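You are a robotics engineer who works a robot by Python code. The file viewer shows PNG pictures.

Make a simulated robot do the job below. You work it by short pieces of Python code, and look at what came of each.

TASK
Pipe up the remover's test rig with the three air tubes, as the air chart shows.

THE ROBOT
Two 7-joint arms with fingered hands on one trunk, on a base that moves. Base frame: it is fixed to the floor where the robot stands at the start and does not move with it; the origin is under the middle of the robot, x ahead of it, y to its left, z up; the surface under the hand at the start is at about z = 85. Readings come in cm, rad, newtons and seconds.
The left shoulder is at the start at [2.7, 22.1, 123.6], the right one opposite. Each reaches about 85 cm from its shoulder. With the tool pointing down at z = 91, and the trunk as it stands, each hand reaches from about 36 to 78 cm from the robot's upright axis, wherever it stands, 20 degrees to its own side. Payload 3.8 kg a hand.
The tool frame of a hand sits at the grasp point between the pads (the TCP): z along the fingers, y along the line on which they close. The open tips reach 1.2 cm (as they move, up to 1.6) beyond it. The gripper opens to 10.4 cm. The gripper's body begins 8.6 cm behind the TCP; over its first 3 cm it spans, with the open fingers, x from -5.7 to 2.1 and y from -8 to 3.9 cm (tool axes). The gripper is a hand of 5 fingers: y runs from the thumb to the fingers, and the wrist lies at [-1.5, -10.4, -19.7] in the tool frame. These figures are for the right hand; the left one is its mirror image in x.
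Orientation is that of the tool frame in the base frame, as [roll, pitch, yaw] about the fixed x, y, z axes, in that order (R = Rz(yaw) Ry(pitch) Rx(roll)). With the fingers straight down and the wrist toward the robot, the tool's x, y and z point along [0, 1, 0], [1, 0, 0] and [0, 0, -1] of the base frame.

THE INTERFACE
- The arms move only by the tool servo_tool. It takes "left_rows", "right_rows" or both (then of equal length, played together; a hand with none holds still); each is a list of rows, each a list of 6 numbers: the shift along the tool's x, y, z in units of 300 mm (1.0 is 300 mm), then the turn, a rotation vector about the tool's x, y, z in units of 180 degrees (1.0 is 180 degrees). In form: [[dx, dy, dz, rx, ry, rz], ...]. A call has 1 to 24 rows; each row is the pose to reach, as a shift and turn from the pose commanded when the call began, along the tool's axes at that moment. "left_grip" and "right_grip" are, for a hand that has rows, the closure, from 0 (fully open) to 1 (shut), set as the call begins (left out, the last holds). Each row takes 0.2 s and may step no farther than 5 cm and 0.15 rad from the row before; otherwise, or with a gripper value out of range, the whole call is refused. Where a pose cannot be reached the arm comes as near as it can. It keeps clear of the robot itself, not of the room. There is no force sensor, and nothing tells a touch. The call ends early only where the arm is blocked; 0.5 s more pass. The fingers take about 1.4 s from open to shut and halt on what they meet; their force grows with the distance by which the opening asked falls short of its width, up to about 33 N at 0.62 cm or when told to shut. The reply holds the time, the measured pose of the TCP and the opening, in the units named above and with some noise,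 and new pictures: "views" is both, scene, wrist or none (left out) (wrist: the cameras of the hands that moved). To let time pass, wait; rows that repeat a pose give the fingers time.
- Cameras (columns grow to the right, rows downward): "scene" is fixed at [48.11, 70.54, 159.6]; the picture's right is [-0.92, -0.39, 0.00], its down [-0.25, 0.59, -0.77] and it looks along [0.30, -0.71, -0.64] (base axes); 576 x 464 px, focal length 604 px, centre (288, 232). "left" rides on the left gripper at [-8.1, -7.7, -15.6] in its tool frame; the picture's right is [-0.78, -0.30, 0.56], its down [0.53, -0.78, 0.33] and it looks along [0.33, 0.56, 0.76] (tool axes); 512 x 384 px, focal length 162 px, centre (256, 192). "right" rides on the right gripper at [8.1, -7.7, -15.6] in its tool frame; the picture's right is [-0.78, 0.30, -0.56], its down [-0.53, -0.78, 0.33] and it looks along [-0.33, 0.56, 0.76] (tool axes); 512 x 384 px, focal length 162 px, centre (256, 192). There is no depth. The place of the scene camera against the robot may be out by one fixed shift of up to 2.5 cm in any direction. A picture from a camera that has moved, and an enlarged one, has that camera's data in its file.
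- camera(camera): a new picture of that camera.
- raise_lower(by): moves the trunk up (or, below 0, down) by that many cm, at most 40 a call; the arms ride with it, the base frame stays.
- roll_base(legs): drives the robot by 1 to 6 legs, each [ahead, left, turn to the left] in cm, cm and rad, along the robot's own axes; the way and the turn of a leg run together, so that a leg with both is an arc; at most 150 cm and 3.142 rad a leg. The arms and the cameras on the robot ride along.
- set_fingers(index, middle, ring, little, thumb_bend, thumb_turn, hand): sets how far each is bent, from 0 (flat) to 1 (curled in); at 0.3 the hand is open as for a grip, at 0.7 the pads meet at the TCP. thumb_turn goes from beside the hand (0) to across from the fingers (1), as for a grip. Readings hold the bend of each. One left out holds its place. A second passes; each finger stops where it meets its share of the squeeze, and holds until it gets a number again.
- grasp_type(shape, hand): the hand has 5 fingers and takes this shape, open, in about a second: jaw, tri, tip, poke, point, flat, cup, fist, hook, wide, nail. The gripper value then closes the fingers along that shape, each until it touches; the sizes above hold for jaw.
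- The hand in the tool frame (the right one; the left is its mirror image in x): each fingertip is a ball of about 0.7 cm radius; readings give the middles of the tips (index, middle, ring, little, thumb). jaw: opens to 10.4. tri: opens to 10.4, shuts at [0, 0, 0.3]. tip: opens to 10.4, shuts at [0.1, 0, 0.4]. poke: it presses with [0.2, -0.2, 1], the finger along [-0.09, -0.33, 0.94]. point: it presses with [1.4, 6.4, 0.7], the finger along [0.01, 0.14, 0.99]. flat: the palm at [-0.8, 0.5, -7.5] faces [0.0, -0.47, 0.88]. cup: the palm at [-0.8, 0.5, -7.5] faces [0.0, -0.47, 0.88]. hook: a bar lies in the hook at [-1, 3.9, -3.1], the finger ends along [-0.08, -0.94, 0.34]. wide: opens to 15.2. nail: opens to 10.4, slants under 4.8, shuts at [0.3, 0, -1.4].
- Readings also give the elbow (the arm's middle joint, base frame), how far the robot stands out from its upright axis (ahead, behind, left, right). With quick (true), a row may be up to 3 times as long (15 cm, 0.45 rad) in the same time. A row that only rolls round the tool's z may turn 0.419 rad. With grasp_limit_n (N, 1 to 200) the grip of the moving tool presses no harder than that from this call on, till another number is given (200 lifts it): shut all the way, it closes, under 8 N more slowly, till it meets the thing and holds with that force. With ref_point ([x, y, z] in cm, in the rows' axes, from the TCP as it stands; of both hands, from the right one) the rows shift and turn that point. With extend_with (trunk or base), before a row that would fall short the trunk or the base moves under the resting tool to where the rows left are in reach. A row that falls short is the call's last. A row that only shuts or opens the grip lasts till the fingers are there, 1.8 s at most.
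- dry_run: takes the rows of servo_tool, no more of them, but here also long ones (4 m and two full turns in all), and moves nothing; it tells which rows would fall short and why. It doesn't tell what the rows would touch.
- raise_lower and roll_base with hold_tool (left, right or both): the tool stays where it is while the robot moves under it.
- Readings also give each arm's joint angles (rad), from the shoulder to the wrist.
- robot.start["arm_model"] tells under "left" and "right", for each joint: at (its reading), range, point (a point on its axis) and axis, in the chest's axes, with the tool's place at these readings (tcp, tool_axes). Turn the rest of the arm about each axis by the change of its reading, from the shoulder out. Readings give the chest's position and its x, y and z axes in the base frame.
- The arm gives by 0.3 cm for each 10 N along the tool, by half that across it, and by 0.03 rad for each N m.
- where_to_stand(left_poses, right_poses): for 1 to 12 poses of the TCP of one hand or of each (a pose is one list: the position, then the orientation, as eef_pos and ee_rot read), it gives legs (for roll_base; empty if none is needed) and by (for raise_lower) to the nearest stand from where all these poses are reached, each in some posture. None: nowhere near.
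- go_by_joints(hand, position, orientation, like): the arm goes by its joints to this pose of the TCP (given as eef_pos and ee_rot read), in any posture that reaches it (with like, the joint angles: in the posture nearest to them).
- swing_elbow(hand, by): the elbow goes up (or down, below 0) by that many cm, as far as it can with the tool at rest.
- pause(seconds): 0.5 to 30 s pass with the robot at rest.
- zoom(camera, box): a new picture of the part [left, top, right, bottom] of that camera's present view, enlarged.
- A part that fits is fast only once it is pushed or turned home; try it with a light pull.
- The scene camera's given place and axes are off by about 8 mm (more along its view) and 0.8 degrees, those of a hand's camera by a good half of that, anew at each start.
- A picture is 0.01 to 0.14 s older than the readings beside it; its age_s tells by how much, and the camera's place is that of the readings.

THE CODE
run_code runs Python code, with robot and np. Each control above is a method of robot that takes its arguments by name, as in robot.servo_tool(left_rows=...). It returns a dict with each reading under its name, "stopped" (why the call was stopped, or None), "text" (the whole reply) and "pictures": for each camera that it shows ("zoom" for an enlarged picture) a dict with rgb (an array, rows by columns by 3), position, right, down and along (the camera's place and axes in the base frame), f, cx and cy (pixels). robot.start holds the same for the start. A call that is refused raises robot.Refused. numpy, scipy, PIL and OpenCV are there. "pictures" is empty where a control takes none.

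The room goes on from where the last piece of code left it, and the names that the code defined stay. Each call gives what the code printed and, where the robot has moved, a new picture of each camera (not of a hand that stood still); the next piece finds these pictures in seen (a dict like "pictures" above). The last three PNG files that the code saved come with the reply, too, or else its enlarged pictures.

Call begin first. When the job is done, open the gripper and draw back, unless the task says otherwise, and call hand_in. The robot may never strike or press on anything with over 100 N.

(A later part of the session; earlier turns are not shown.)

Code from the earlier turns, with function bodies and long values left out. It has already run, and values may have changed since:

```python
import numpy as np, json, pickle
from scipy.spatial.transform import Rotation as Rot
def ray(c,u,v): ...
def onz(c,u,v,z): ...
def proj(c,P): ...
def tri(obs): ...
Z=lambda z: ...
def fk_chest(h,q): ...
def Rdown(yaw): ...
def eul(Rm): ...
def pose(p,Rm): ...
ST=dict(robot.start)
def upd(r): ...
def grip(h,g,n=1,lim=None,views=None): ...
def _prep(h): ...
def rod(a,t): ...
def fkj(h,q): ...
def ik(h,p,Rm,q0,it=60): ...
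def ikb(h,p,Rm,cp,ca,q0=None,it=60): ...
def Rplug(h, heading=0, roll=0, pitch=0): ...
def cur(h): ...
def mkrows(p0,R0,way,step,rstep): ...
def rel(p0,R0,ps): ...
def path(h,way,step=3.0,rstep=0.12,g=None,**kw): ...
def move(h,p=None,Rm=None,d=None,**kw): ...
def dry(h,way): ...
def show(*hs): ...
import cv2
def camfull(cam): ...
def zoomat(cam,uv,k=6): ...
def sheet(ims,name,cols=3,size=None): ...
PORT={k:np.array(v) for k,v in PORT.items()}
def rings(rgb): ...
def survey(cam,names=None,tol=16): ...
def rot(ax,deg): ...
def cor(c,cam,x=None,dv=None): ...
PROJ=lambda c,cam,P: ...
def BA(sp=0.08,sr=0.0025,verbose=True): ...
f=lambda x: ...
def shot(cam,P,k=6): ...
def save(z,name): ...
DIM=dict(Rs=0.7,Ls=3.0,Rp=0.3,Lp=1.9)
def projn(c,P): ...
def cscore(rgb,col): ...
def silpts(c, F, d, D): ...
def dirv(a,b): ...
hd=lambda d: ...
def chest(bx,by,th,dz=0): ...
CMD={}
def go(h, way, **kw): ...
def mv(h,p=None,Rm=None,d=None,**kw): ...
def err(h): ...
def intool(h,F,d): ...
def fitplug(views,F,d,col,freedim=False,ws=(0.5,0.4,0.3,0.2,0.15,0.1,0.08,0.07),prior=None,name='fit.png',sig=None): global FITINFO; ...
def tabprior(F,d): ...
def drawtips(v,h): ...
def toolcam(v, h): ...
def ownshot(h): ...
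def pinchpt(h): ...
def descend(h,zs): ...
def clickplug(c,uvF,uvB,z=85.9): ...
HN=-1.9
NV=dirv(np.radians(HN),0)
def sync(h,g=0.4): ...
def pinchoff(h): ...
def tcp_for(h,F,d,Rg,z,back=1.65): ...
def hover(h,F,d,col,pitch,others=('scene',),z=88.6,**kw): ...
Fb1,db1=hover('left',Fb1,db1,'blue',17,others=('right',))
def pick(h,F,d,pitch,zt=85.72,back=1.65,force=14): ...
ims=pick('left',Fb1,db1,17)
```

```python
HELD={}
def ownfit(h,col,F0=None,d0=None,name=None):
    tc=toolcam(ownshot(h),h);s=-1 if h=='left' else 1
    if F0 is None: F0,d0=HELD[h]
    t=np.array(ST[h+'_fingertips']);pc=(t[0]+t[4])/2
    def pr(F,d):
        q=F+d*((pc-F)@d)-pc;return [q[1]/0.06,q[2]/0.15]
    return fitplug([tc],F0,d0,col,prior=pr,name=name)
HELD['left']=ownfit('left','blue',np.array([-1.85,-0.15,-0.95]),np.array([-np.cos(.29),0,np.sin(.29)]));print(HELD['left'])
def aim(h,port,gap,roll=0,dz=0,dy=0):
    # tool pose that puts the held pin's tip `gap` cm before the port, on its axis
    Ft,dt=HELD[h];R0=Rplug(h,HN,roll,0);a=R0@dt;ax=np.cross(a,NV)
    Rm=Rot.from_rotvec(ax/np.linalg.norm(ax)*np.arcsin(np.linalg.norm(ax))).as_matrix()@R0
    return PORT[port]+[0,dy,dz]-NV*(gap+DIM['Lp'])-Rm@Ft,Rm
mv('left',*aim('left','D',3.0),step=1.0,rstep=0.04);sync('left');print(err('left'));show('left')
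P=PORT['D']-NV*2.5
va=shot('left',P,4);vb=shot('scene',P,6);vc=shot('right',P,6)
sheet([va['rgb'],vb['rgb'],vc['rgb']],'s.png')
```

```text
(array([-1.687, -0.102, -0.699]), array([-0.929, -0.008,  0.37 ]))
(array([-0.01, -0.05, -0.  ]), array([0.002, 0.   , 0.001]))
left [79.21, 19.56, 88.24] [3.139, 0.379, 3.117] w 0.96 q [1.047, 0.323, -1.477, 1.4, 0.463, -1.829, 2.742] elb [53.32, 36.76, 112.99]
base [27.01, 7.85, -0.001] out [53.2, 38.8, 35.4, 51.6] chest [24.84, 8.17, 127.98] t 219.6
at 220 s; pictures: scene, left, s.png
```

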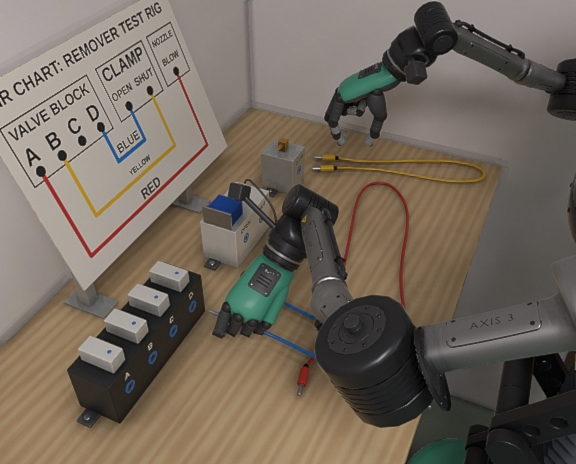

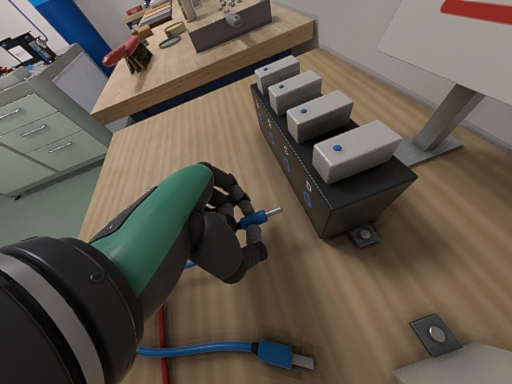

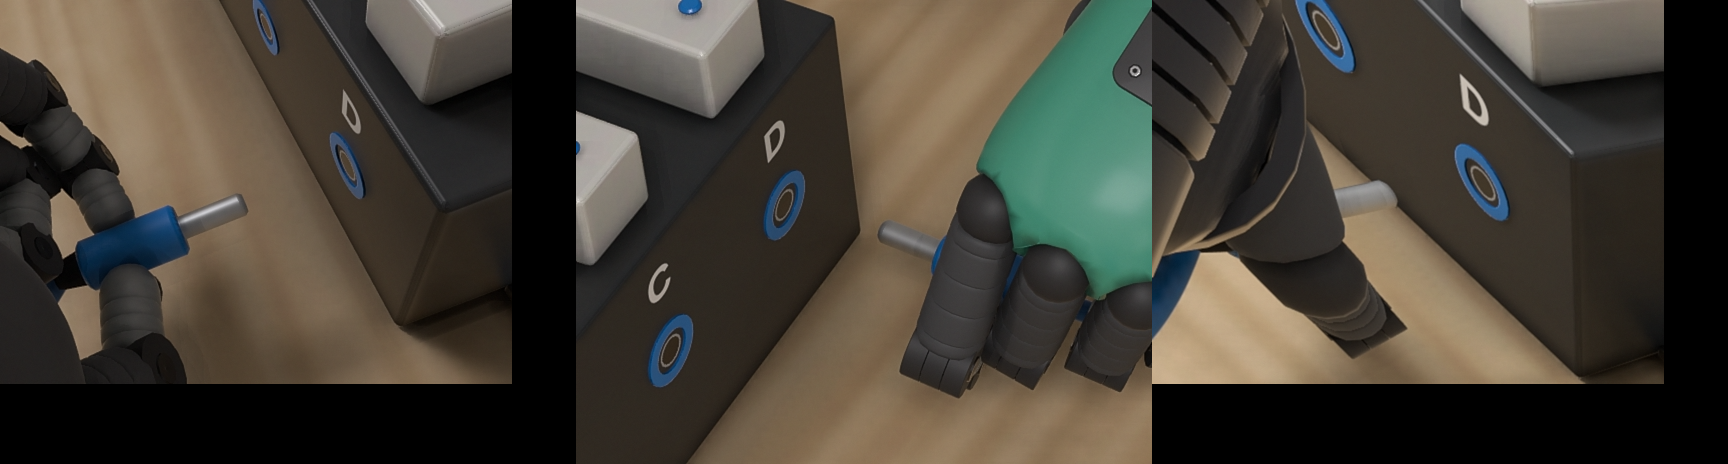

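```python
def ringfit(v,P,R=0.85):
    # shift that lays the model ring's outer edge on the picture; tolerant of occlusion
    cs=cscore(v['rgb'],'blue');e1=np.cross([0,0,1.],NV);e2=np.array([0,0,1.]);t=np.linspace(0,2*np.pi,72,endpoint=False)
    U=np.outer(np.cos(t),e1)+np.outer(np.sin(t),e2)
    def smp(q): return cv2.remap(cs,(q[...,0]-.5).astype(np.float32),(q[...,1]-.5).astype(np.float32),cv2.INTER_LINEAR,borderMode=cv2.BORDER_CONSTANT)
    sc=v['f']/((P-v['position'])@v['along'])
    o=projn(v,P+U*R);tg=np.roll(o,-1,0)-np.roll(o,1,0);n=np.c_[tg[:,1],-tg[:,0]];n/=np.linalg.norm(n,axis=1)[:,None]
    n*=np.sign(((o-o.mean(0))*n).sum(1))[:,None]
    best=np.zeros(2)
    for rng,stp in ((0.5*sc,1.0),(1.5,0.15)):
        g=np.arange(-rng,rng+1e-6,stp);S=np.array(np.meshgrid(g,g)).reshape(2,-1).T+best
        q=o[None]+S[:,None];s=np.clip(smp(q-1.3*n)-smp(q+1.3*n),-1,1).mean(1);best=S[np.argmax(s)]
    return best,s.max(),sc
def tie(v,port,R=None):
    P=PORT[port];sh,s,sc=ringfit(v,P,R or RR)
    o=dict(v);o['position']=v['position']-(v['right']*sh[0]+v['down']*sh[1])/sc;o['tie']=(np.round(sh/sc,2).tolist(),round(float(s),2));return o
for R_ in (0.8,0.85,0.9,0.95,1.0): print(R_,[tie(v,'D',R_)['tie'] for v in (va,vb,vc)])
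```

```text
0.8 [([0.05, 0.04], 0.18), ([0.01, -0.15], 0.15), ([0.03, 0.23], 0.19)]
0.85 [([-0.03, 0.05], 0.27), ([-0.06, -0.07], 0.32), ([-0.08, -0.09], 0.31)]
0.9 [([0.0, 0.11], 0.42), ([-0.06, -0.03], 0.43), ([-0.07, -0.02], 0.4)]
0.95 [([-0.01, 0.13], 0.52), ([-0.02, -0.01], 0.59), ([-0.09, 0.03], 0.63)]
1.0 [([-0.03, 0.12], 0.47), ([-0.0, -0.0], 0.61), ([-0.12, 0.03], 0.64)]
at 220 s; pictures: none, as the robot has not moved
```

```python
RR=0.975
EY=np.cross([0,0,1.],NV)
def relport(port,F,d):
    tip=F+d*DIM['Lp'];q=tip-PORT[port]
    return 'gap %.2f  dy %.2f dz %.2f  yaw %.1f elev %.1f'%(-q@NV,q@EY,q[2],hd(d)[0]-HN,hd(d)[1])
def measure(h,port,col,cams,upd_=True):
    p,Rm=CMD[h] if CMD.get(h) else cur(h);F0=p+Rm@HELD[h][0];d0=Rm@HELD[h][1]
    P=(F0+PORT[port])/2;vs=[];sg=[]
    for c in cams:
        v=shot(c,P,6 if c!=h else (4 if np.linalg.norm(F0-PORT[port])>3.5 else 5));t=tie(v,port)
        if t['tie'][1]>0.25: vs.append(t);sg.append(0.025)
        else: vs.append(v);sg.append(0.05 if c=='scene' else 0.12)
        print(c,t['tie'],end='; ')
    F,d=fitplug(vs,F0,d0,col,sig=sg,ws=(0.4,0.3,0.2,0.15,0.12,0.1,0.08,0.07))
    print('\n',relport(port,F,d),'off',FITINFO['off'],'sd',FITINFO['sd'])
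    new=(Rm.T@(F-p),Rm.T@d);print(' held',new,'was',HELD[h])
    if upd_: HELD[h]=new
    global LASTV;LASTV=vs
    return F,d
F,d=measure('left','D','blue',('left','scene','right'))
```

```text
left ([-0.02, 0.13], 0.49); scene ([-0.01, -0.01], 0.63); right ([-0.1, 0.03], 0.69); 
 gap 2.89  dy 0.20 dz -0.09  yaw 0.9 elev -1.5 off [-0.03 -0.1   0.02 -0.02  0.01  0.07] sd [0.021 0.019 0.024 0.008 0.015]
 held (array([-1.778,  0.109, -0.615]), array([-0.919,  0.007,  0.394])) was (array([-1.687, -0.102, -0.699]), array([-0.929, -0.008,  0.37 ]))
at 220 s; pictures: fit.png
```

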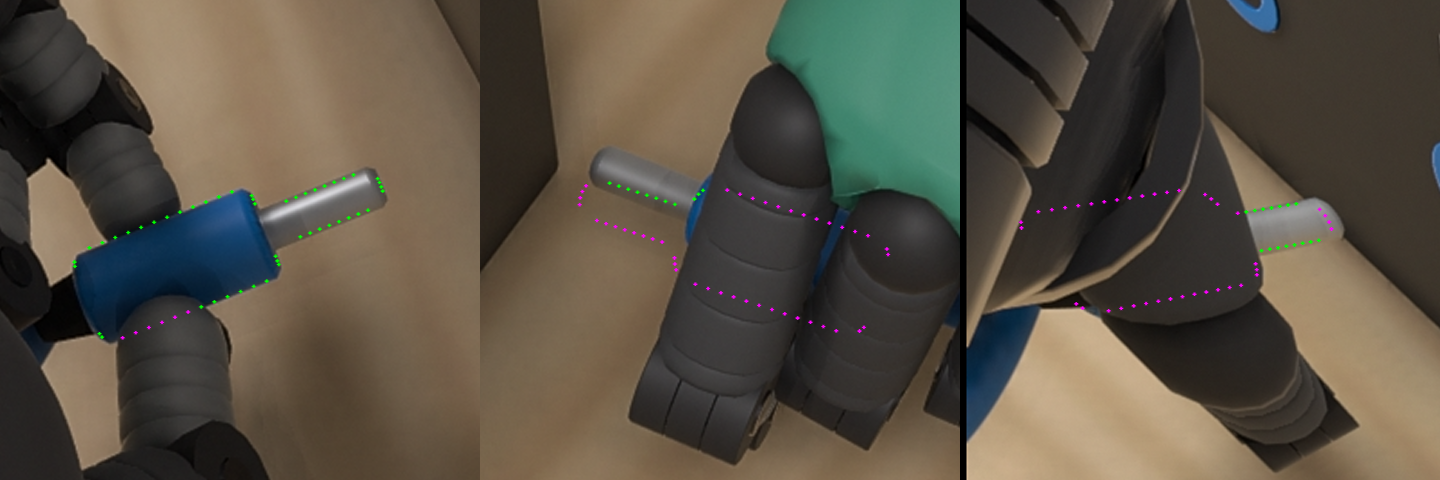

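```python
def pinscore(v,im,F,d):
    P,N,lab=silpts(v,F,d,DIM);m=lab>=2;P,N=P[m],N[m];o=[]
    for s in(-0.07,0.07):
        q=projn(v,P+N*s)-.5;o.append(cv2.remap(im,q[:,0].astype(np.float32)[None],q[:,1].astype(np.float32)[None],cv2.INTER_LINEAR,borderMode=cv2.BORDER_REPLICATE)[0])
    a,b=o;ch=lambda a:a/(a.sum(1)[:,None]+30)
    g=np.linalg.norm(ch(a)-ch(b),axis=1)*8+0.3*np.abs(np.log((a.sum(1)+30)/(b.sum(1)+30)))
    return np.minimum(g,0.5).mean()
def measure(h,port,col,cams,upd_=True,search=0.0):
    p,Rm=CMD[h] if CMD.get(h) else cur(h);F0=p+Rm@HELD[h][0];d0=Rm@HELD[h][1]
    P=(F0+PORT[port])/2;vs=[];sg=[]
    for c in cams:
        v=shot(c,P,6 if c!=h else (4 if np.linalg.norm(F0-PORT[port])>3.5 else 5));t=tie(v,port)
        if t['tie'][1]>0.25: vs.append(t);sg.append(0.025)
        else: vs.append(v);sg.append(0.05 if c=='scene' else 0.12)
        print(c,t['tie'],end='; ')
    if search:
        F0,d0=fitplug(vs[:1],F0,d0,col,name=None,prior=lambda F,d,F1=F0,d1=d0:np.r_[(F-F1)@vs[0]['along']/0.01,(d[2]-d1[2])/0.02])
        ims=[cv2.GaussianBlur(v['rgb'],(0,0),1.0).astype(np.float32) for v in vs[1:]];w=F0+d0-vs[0]['position'];w/=np.linalg.norm(w)
        ts=np.arange(-search,search,0.04);s=[sum(pinscore(v,im,F0+w*t,d0) for v,im in zip(vs[1:],ims)) for t in ts];t=ts[np.argmax(s)];F0=F0+w*t;print('depth shift %.2f'%t,end='')
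    F,d=fitplug(vs,F0,d0,col,sig=sg,ws=(0.2,0.15,0.12,0.1,0.08,0.07) if search else (0.3,0.2,0.15,0.12,0.1,0.08,0.07))
    print('\n',relport(port,F,d),'off',FITINFO['off'],'sd',FITINFO['sd'])
    new=(Rm.T@(F-p),Rm.T@d);print(' held',new,'was',HELD[h])
    if upd_: HELD[h]=new
    global LASTV;LASTV=vs
    return F,d
F,d=measure('left','D','blue',('left','scene','right'),search=1.2)
```

```text
left ([-0.02, 0.13], 0.49); scene ([-0.01, -0.01], 0.65); right ([-0.1, 0.03], 0.69); depth shift -0.52
 gap 2.93  dy -0.13 dz 0.37  yaw -1.5 elev 3.8 off [ 0.   -0.01 -0.02 -0.01 -0.02  0.02] sd [0.016 0.017 0.023 0.004 0.007]
 held (array([-1.853, -0.144, -0.902]), array([-0.951, -0.034,  0.307])) was (array([-1.778,  0.109, -0.615]), array([-0.919,  0.007,  0.394]))
at 220 s; pictures: fit.png
```

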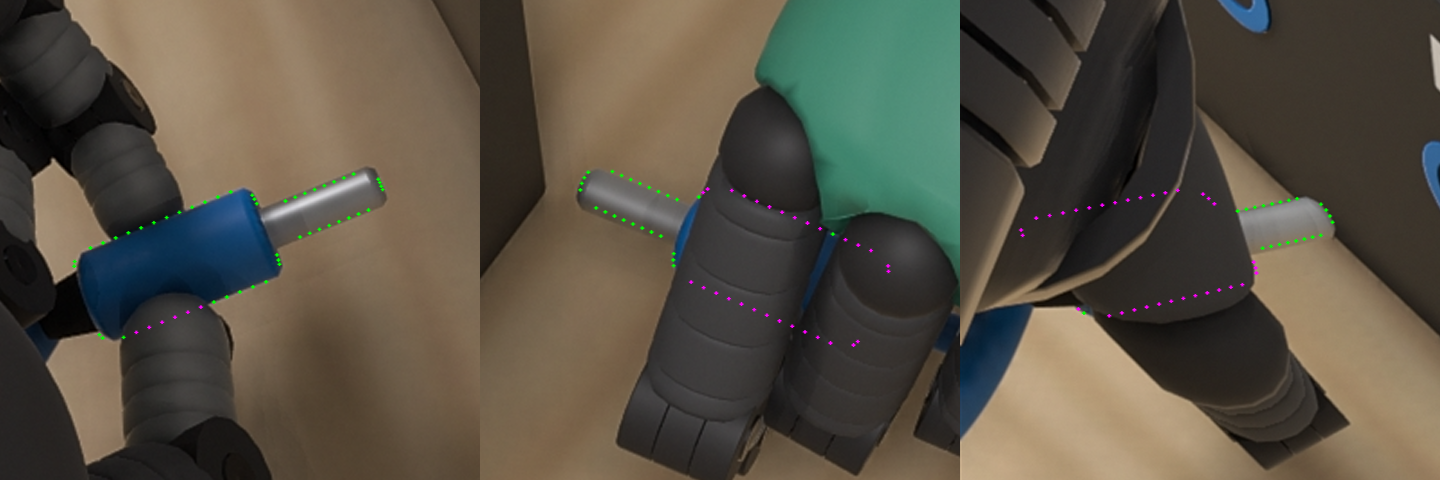

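```python
DIM.update(Rp=0.3,Lp=1.85)
mv('left',*aim('left','D',0.7),step=0.7,rstep=0.03);print(err('left'))
F,d=measure('left','D','blue',('left','scene','right'))
sheet([v['rgb'] for v in LASTV],'s.png')
```

```text
(array([ 0.09, -0.05, -0.01]), array([0.001, 0.003, 0.002]))
left ([0.07, -0.02], 0.31); scene ([-0.01, -0.01], 0.61); right ([-0.11, 0.03], 0.58); 
 gap 0.65  dy 0.04 dz -0.04  yaw -0.4 elev -0.3 off [ 0.07 -0.02  0.05  0.01 -0.04 -0.  ] sd [0.017 0.018 0.024 0.007 0.009]
 held (array([-1.899, -0.091, -0.86 ]), array([-0.949, -0.041,  0.312])) was (array([-1.853, -0.144, -0.902]), array([-0.951, -0.034,  0.307]))
at 221 s; pictures: scene, left, fit.png, s.png
```

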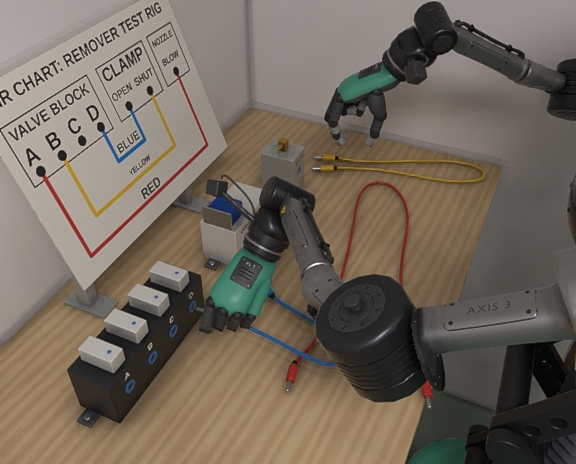

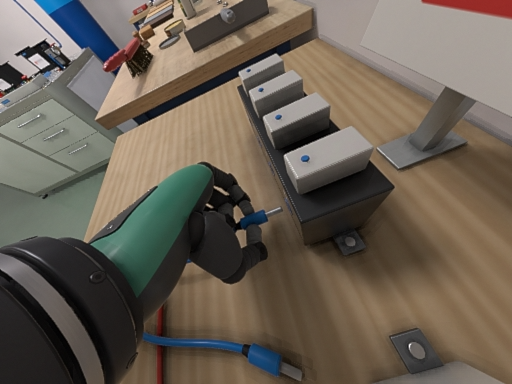

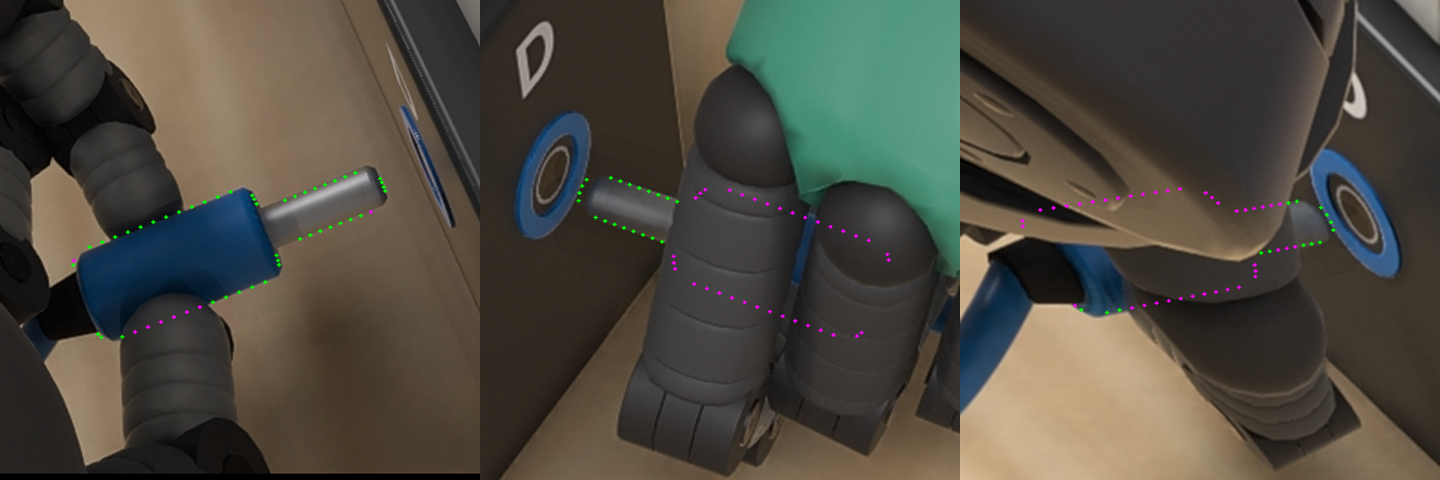

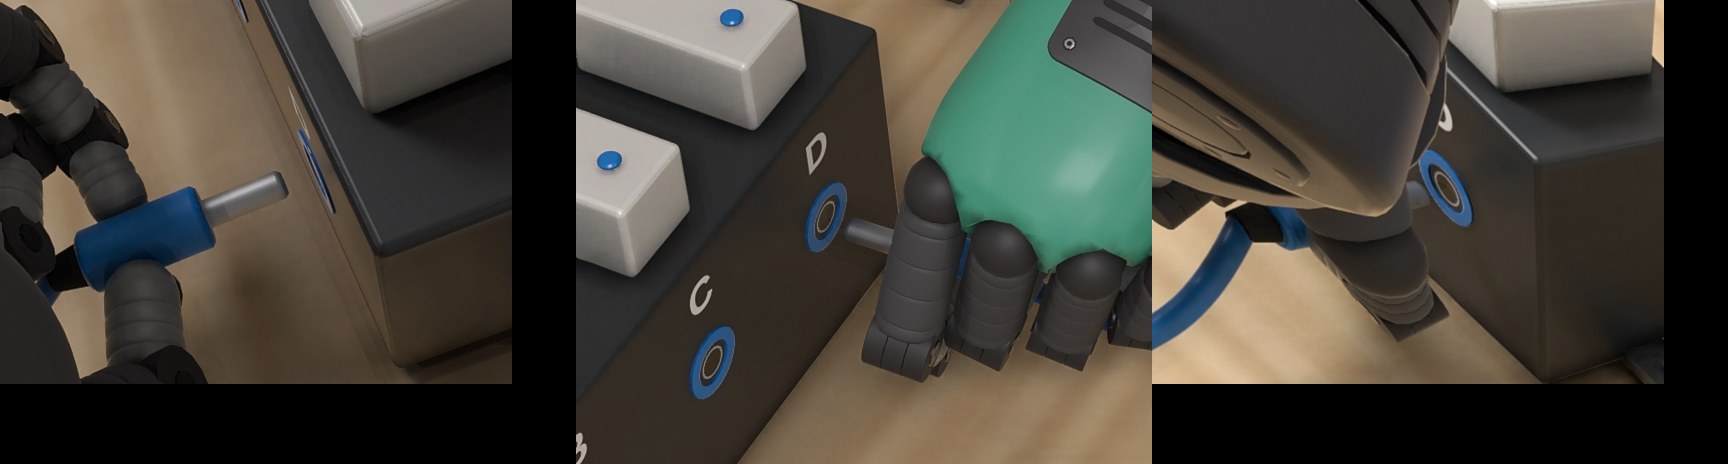

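```python
def push(h,port,gaps,cams=('scene',),**kw):
    ims=[]
    for g in gaps:
        mv(h,*aim(h,port,g,**kw),step=0.25,rstep=0.02);e=err(h)
        print('gap cmd',g,'err',e,'w',ST[h+'_grip_width'],ST[h+'_fingertips'][0],ST[h+'_fingertips'][4])
        ims.append([ownshot(h)['rgb']]+[cv2.resize(shot(c,PORT[port]-NV*1.5,6)['rgb'],(512,384)) for c in cams])
    sheet([i for r in zip(*ims) for i in r],'s.png',cols=len(gaps))
push('left','D',[0.1,-0.25,-0.6])
```

```text
gap cmd 0.1 err (array([-0.01,  0.06, -0.06]), array([ 0.002,  0.007, -0.005])) w 0.97 [-0.41, 1.1, -1.39] [-0.32, -1.38, -1.68]
gap cmd -0.25 err (array([ 0.06,  0.08, -0.08]), array([ 0.002,  0.008, -0.005])) w 0.97 [-0.41, 1.1, -1.39] [-0.32, -1.38, -1.68]
gap cmd -0.6 err (array([-0.01, -0.06,  0.1 ]), array([ 0.002,  0.007, -0.005])) w 0.98 [-0.41, 1.1, -1.39] [-0.32, -1.38, -1.68]
at 224 s; pictures: scene, left, s.png
```

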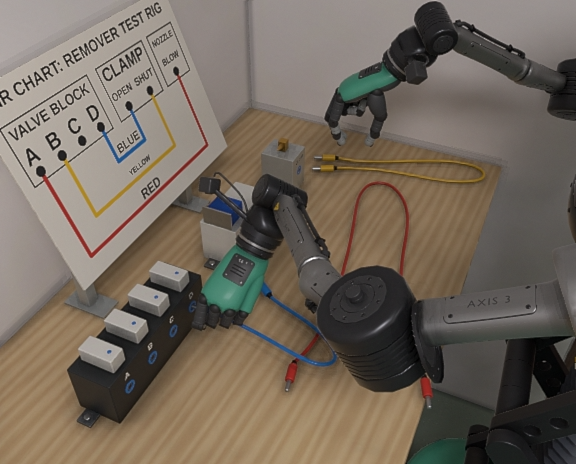

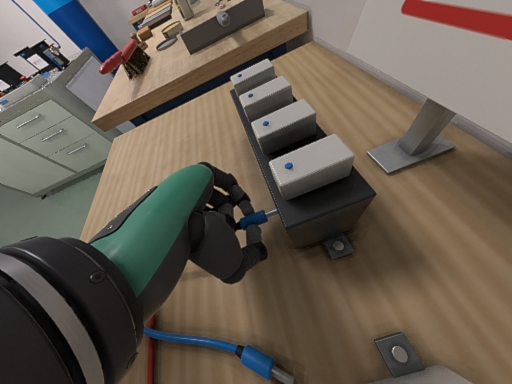

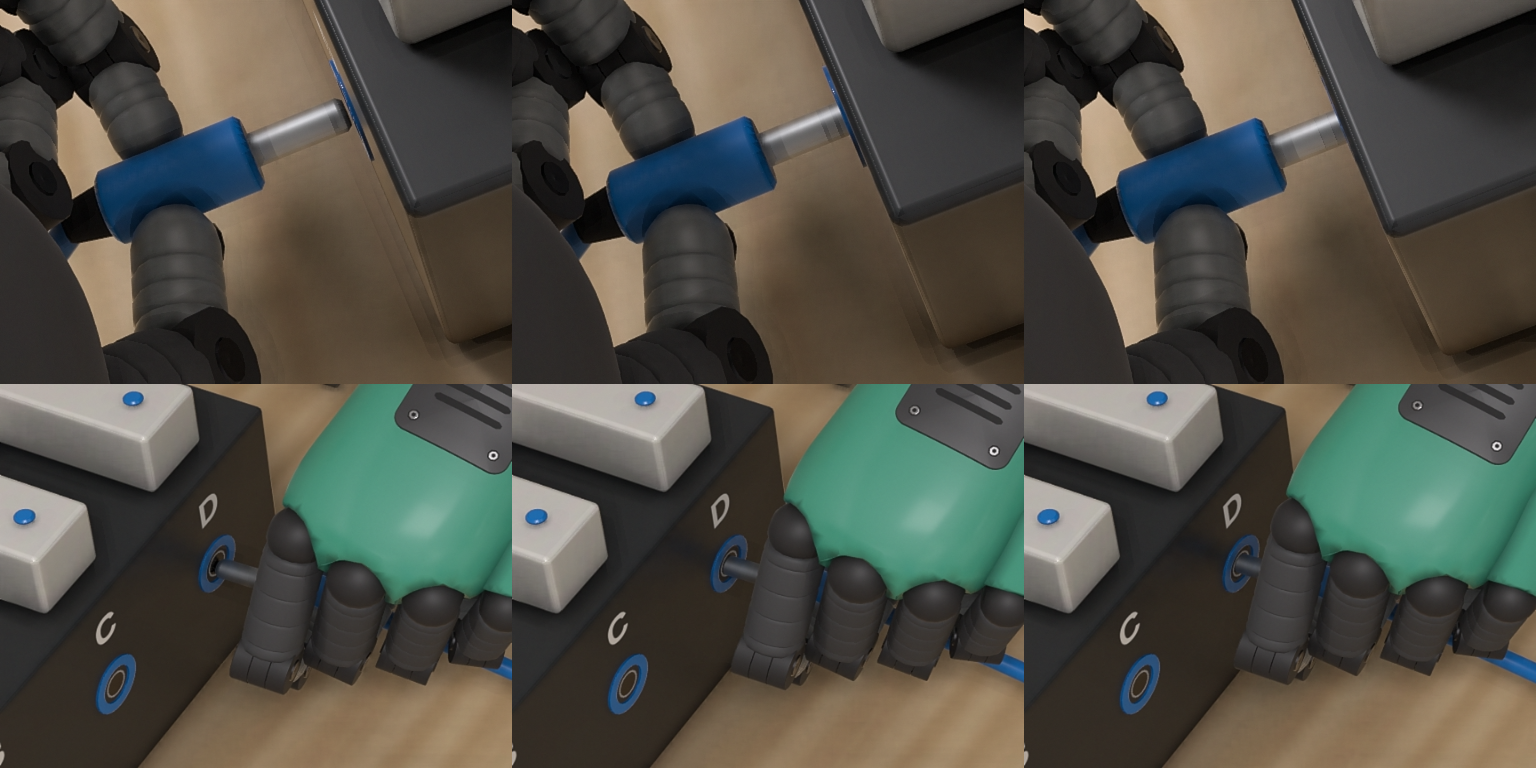

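```python
push('left','D',[-1.2,-1.6,-1.9])
```

```text
gap cmd -1.2 err (array([-0.04,  0.17, -0.07]), array([ 0.004,  0.007, -0.003])) w 0.98 [-0.53, 0.98, -1.53] [-0.19, -1.3, -1.67]
gap cmd -1.6 err (array([-0.16,  0.02, -0.14]), array([ 0.004,  0.007, -0.003])) w 0.78 [-0.36, 1.0, -1.38] [-0.19, -1.3, -1.67]
gap cmd -1.9 err (array([-0.3 ,  0.06, -0.14]), array([ 0.002,  0.007, -0.003])) w 0.78 [-0.36, 1.0, -1.38] [-0.09, -1.43, -1.59]
at 227 s; pictures: scene, left, s.png
```

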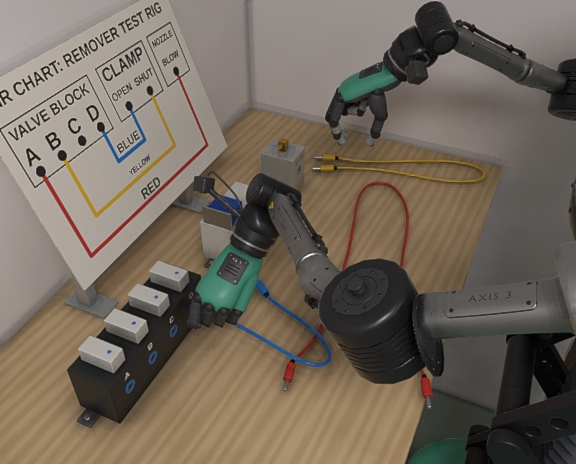

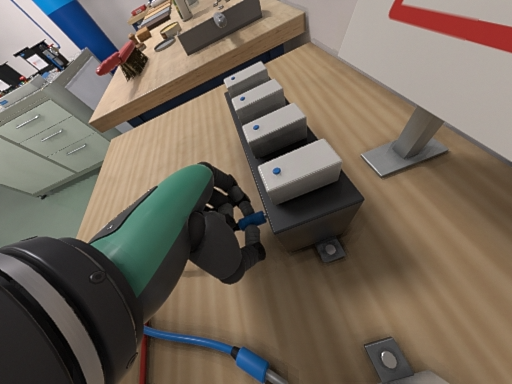

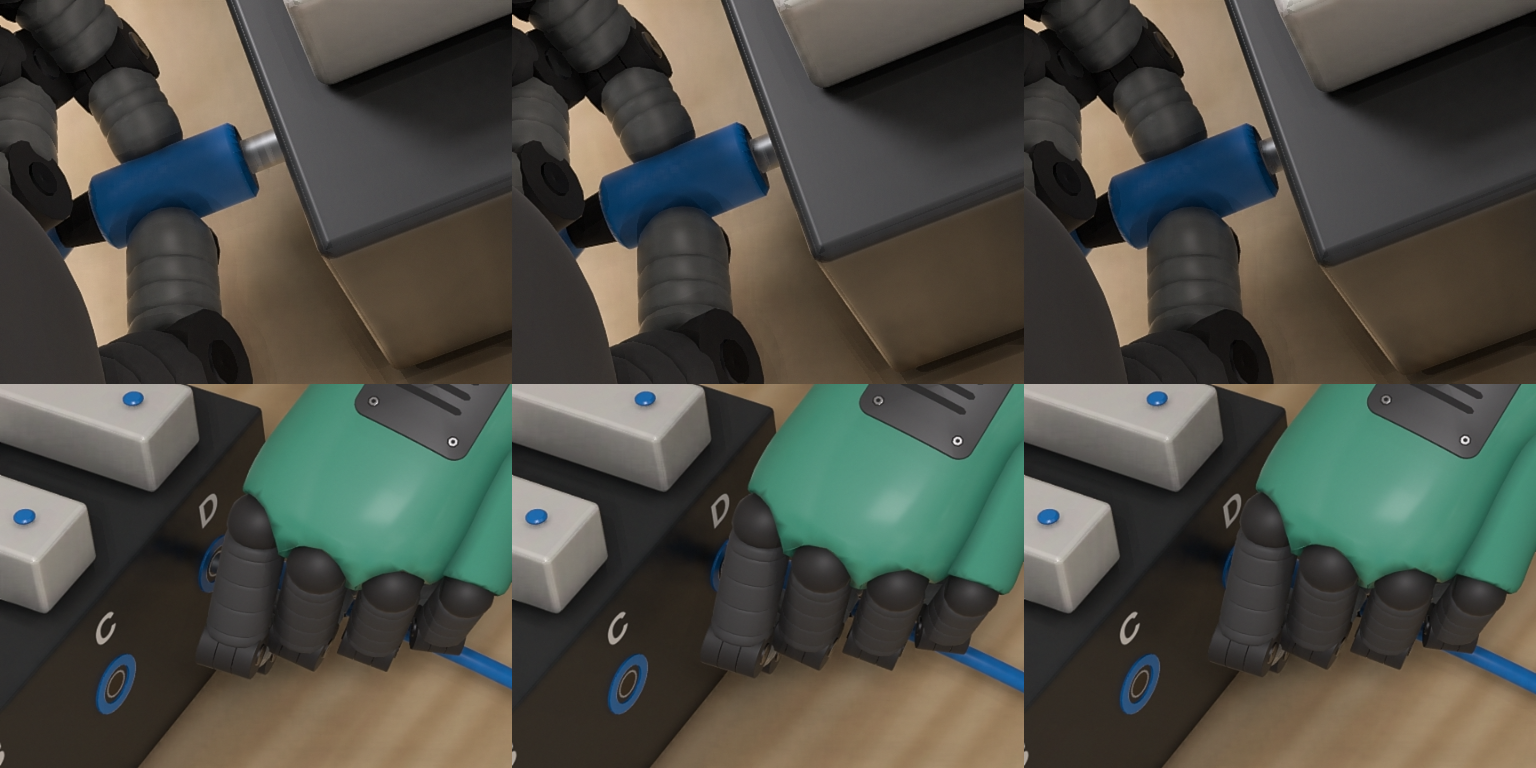

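```python
grip('left',1.0,n=2,lim=22)
push('left','D',[-2.15,-2.4,-2.65])
```

```text
gap cmd -2.15 err (array([-0.52,  0.13, -0.07]), array([ 0.004,  0.005, -0.   ])) w 0.72 [-0.37, 1.03, -1.41] [-0.07, -1.2, -1.61]
gap cmd -2.4 err (array([-0.62,  0.04, -0.15]), array([ 0.002,  0.005, -0.001])) w 0.72 [-0.37, 1.03, -1.41] [-0.07, -1.2, -1.61]
gap cmd -2.65 err (array([-0.44, -0.12, -0.14]), array([ 0.004,  0.005, -0.   ])) w 0.72 [-0.37, 1.03, -1.41] [-0.07, -1.2, -1.61]
at 229 s; pictures: scene, left, s.png
```

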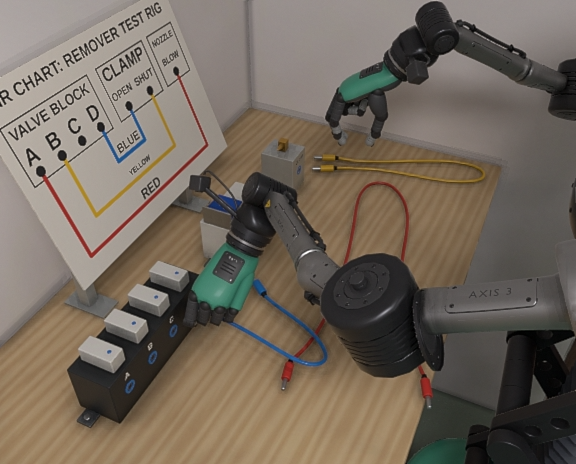

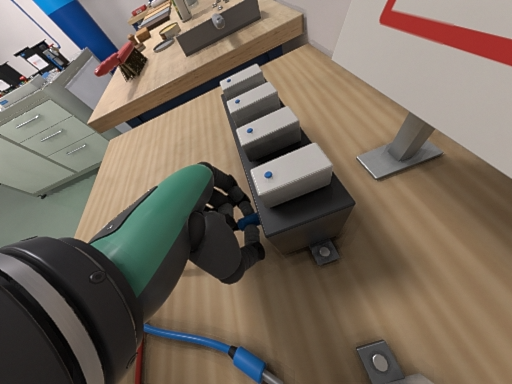

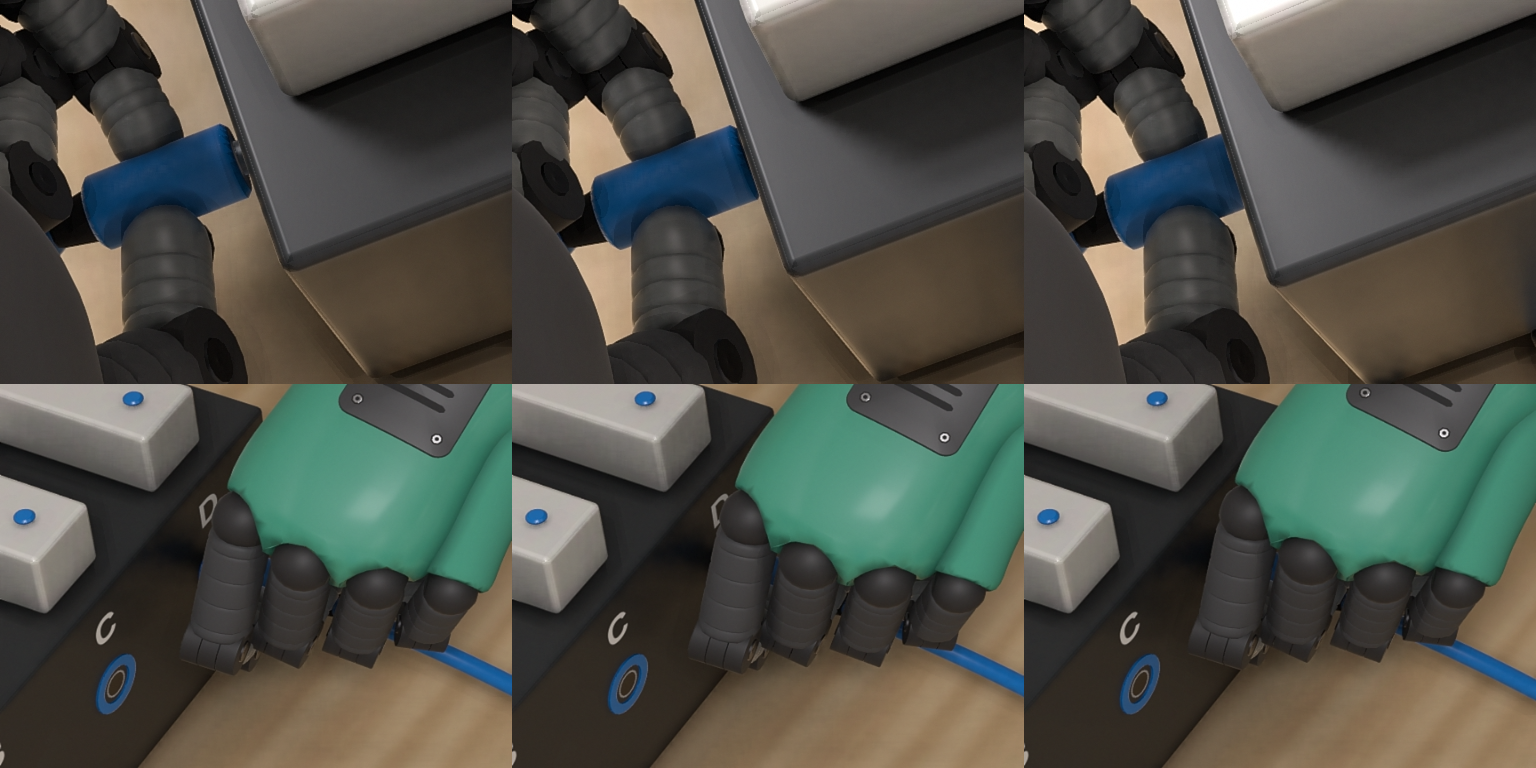

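```python
def edgeshot(h): return ownshot(h)['rgb']
ims=[]
mv('left',*aim('left','D',-2.85),step=0.25);print(err('left'));ims.append(edgeshot('left'))
mv('left',*aim('left','D',-2.05),step=0.25);print(err('left'));ims.append(edgeshot('left'))
grip('left',1.0,n=3,lim=3)
mv('left',*aim('left','D',-1.65),step=0.2);print(err('left'),ST['left_grip_width']);ims.append(edgeshot('left'))
grip('left',0.74,n=3);ims.append(edgeshot('left'));print(ST['left_grip_width'])
p0,R0=CMD['left'];go('left',[(p0+[-1.0,0,3],R0),(p0+[-6,2,9],R0)],step=1.2)
ims+=[shot('left',PORT['D']-NV*1.5,6)['rgb'],cv2.resize(shot('scene',PORT['D']-NV*1.5,6)['rgb'],(512,384))]
sheet(ims,'s.png')
```

```text
(array([-0.62, -0.12, -0.12]), array([ 0.004,  0.005, -0.   ]))
(array([ 0.  , -0.01, -0.05]), array([ 0.005, -0.   , -0.002]))
(array([0.26, 0.19, 0.09]), array([ 0.002,  0.002, -0.003])) 0.76
2.71
at 237 s; pictures: scene, left, s.png
```

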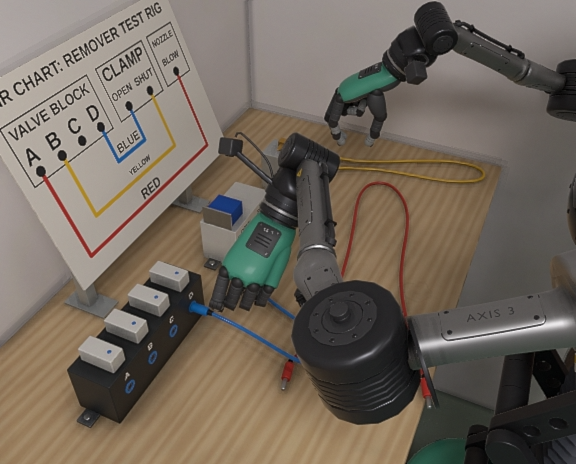

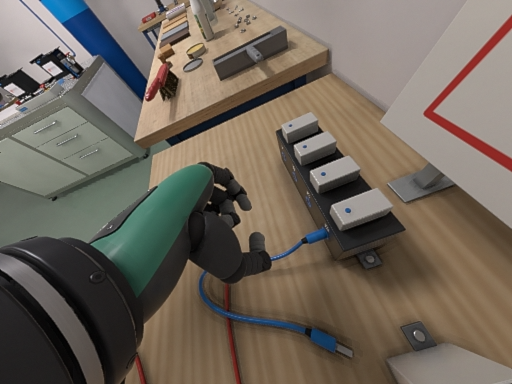

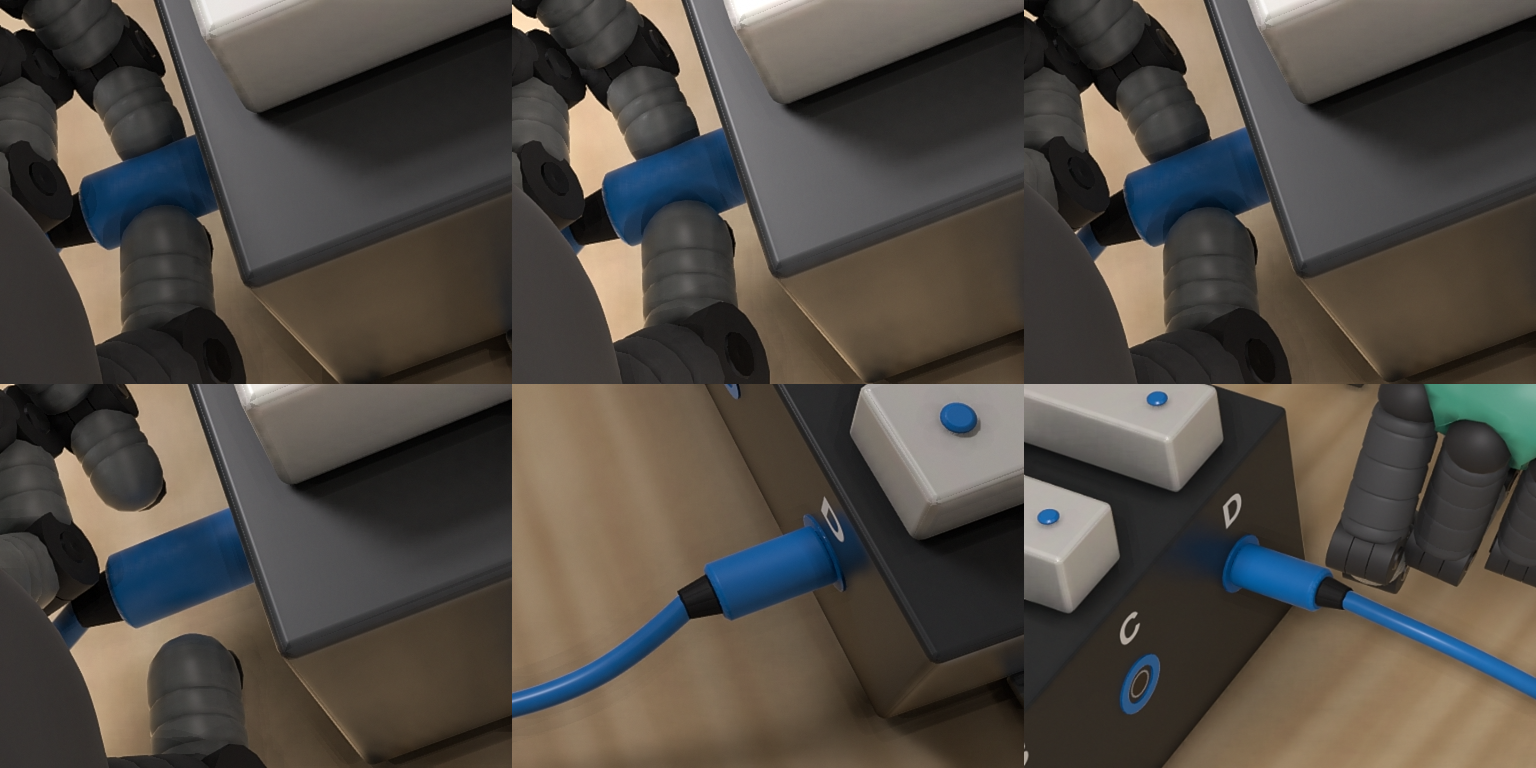

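```python
cl=cor(camfull('left'),'left')
F0,d0=clickplug(cl,(336,345),(311,334));print(F0,hd(d0))
Fb2,db2=fitplug([shot('left',F0,4),shot('right',F0,6)],F0,d0,'blue',prior=tabprior);print(Fb2,hd(db2),FITINFO['off'])
G=Fb2-1.6*db2
for b in ((27,7.85,0,4),(27,7.85,-10,4),(27,7.85,-20,4),(29,4,-10,4),(29,3,0,4),(29,4,-10,8)):
    cp,ca=chest(*b);out=[]
    for p,Rm in ((G-[0,0,1.4],Rplug('left',hd(db2)[0],0,20)),(PORT['OPEN']-[1.0,0,1.4],Rplug('left',HN,0,14)),(PORT['OPEN']-[1.0,0,1.4],Rplug('left',HN,15,14)),(PORT['OPEN']-[6,0,1.4],Rplug('left',HN,15,14)),(PORT['OPEN']-[1.0,0,1.4],Rplug('left',HN,25,14))):
        q,e,m,P=ikb('left',p,Rm,cp,ca);out.append('%.1f %.2f %.2f|'%(e,m,q[3]))
    print(b,*out)
```

```text
[80.32   7.691 86.05 ] (-34.2, 6.9)
[80.227  7.584 85.896] (-37.5, 4.8) [ 0.06  0.04 -0.1  -0.06]
(27, 7.85, 0, 4) 0.0 0.43 1.43| 17.0 0.00 0.31| 0.0 0.09 0.56| 0.0 0.18 0.99| 0.0 0.22 0.82|
(27, 7.85, -10, 4) 0.0 0.47 1.59| 0.0 0.11 0.51| 0.0 0.23 0.95| 0.0 0.13 1.22| 0.0 0.28 1.11|
(27, 7.85, -20, 4) 0.0 0.48 1.74| 0.0 0.12 0.93| 0.0 0.17 1.21| 0.0 0.11 1.43| 0.0 0.21 1.35|
(29, 4, -10, 4) 0.0 0.52 1.74| 0.0 0.11 0.96| 0.0 0.16 1.22| 0.0 0.11 1.45| 0.0 0.21 1.34|
(29, 3, 0, 4) 0.0 0.51 1.62| 0.0 0.11 0.68| 0.0 0.24 1.01| 0.0 0.13 1.29| 0.0 0.30 1.15|
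(29, 4, -10, 8) 0.0 0.53 1.63| 0.0 0.19 0.81| 0.0 0.27 1.12| 0.0 0.20 1.35| 0.0 0.32 1.25|
at 237 s; pictures: fit.png
```

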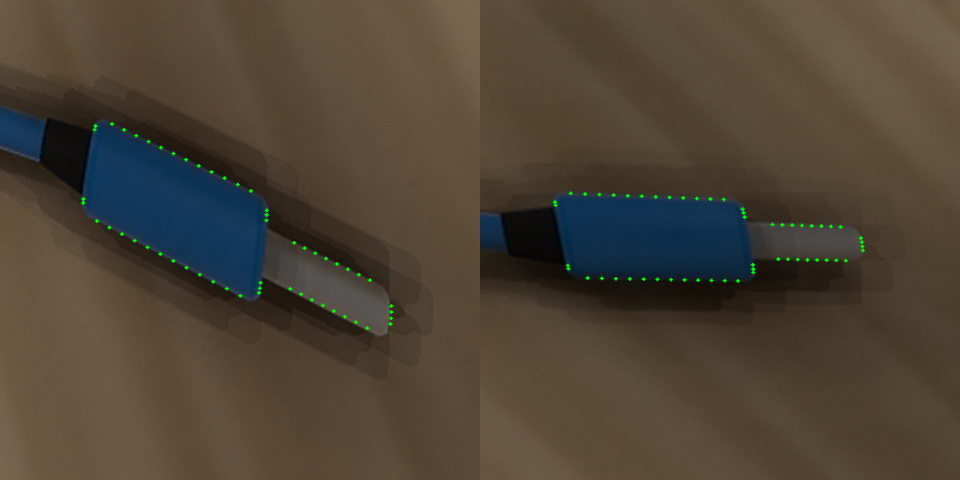

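```python
r=upd(robot.roll_base(legs=[[0,0,-0.21]]));CMD['left']=CMD['right']=None
grip('left',0.76)
Fb2,db2=hover('left',Fb2,db2,'blue',19,others=());show()
```

```text
[80.007  7.567 86.133] (-39.1, 10.0) [-0.01 -0.03] (array([0.03, 0.06, 0.01]), array([ 0.002,  0.   , -0.   ]))
left [79.2, 8.57, 87.19] [3.139, 0.329, 2.486] w 2.57 q [1.124, 0.503, -1.644, 1.634, 0.456, -1.595, 2.525] elb [59.09, 35.44, 115.17]
right [65.66, -23.25, 103.92] [-3.139, 0.005, 1.532] w 3.01 q [0.328, 0.855, -0.251, 2.232, 0.73, -1.499, 0.492] elb [27.96, -37.0, 109.78]
base [26.84, 8.0, -0.204] out [53.5, 38.4, 40.2, 51.6] chest [24.99, 8.52, 127.85] t 240.4
at 240 s; pictures: scene, right, left, fit.png
```

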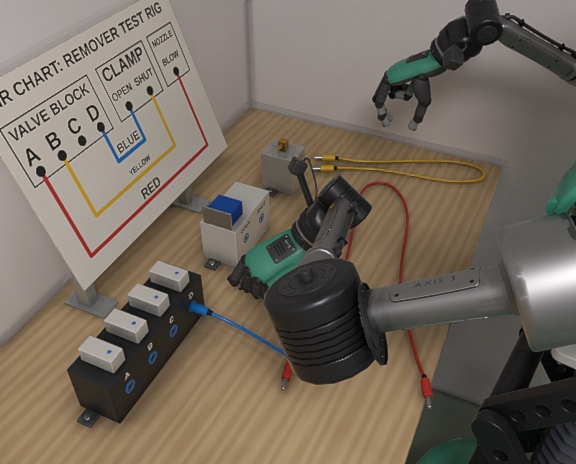

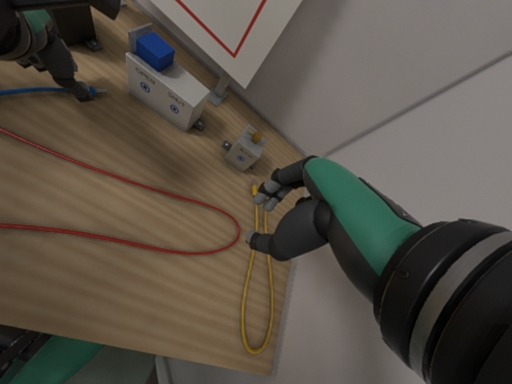

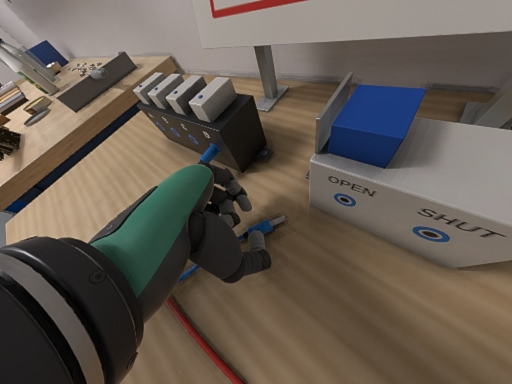

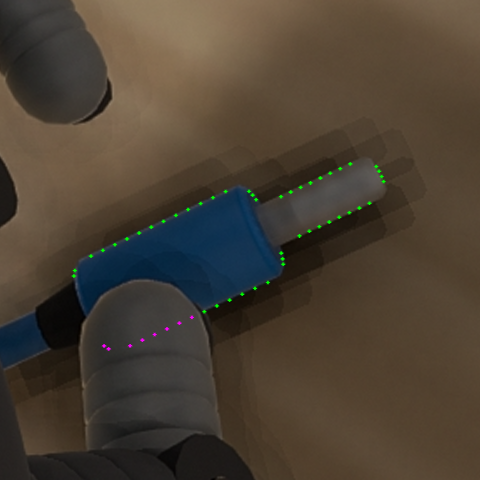

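```python
Fb2=np.array([80.1,7.58,86.0]);db2=dirv(np.radians(-38.2),np.radians(7))
def setheld(h,F,d):
    p,Rm=cur(h);HELD[h]=(Rm.T@(F-p),Rm.T@d)
ims=pick('left',Fb2,db2,21,zt=85.75);setheld('left',Fb2,db2);print(HELD['left'])
mv('left',d=[-0.7,0,3.7],step=0.7);sync('left');print(ST['left_grip_width']);ims.append(ownshot('left')['rgb'])
print(dry('left',[aim('left','OPEN',3.0,roll=12),aim('left','OPEN',-2.9,roll=12)]))
mv('left',*aim('left','OPEN',3.0,roll=12),step=0.8,rstep=0.04);sync('left');print(ST['left_grip_width']);ims.append(ownshot('left')['rgb'])
sheet(ims,'s.png');show('left')
F,d=measure('left','OPEN','blue',('left','scene','right'),search=1.0)
```

```text
pinch [78.882  8.511 85.736] [-0.02 -0.06 -0.06]
0.9 [-0.26, 1.15, -1.3] [-0.36, -1.42, -1.44]
0.86 [-0.29, 0.96, -1.41] [-0.36, -1.42, -1.44]
(array([-1.817, -0.057, -1.075]), array([-0.969, -0.002,  0.246]))
0.82
every row is in reach
left fingertips at the last pose, as now bent (base frame): [[84.3, 2.4, 89.2], [82.0, 2.0, 93.5], [80.3, 2.1, 93.8], [79.0, 2.0, 94.0], [84.1, 0.1, 89.9]]
0.82
left [78.44, 1.37, 87.93] [-2.924, 0.241, -3.121] w 0.82 q [1.065, 0.138, -1.372, 1.187, 0.679, -1.812, 2.845] elb [58.55, 25.23, 113.45]
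base [26.84, 8.0, -0.204] out [53.0, 38.4, 33.8, 51.6] chest [24.98, 8.52, 127.85] t 249.5
left ([-0.08, -0.02], 0.41); scene ([0.0, 0.0], 0.64); right ([0.0, -0.02], 0.42); depth shift -0.36
 gap 2.96  dy -0.34 dz 0.38  yaw -6.2 elev 13.1 off [ 0.   -0.04  0.01  0.    0.01  0.02] sd [0.018 0.016 0.024 0.004 0.009]
 held (array([-1.887, -0.189, -1.038]), array([-0.987, -0.152,  0.044])) was (array([-1.817, -0.057, -1.075]), array([-0.969, -0.002,  0.246]))
at 250 s; pictures: scene, left, s.png, fit.png
```

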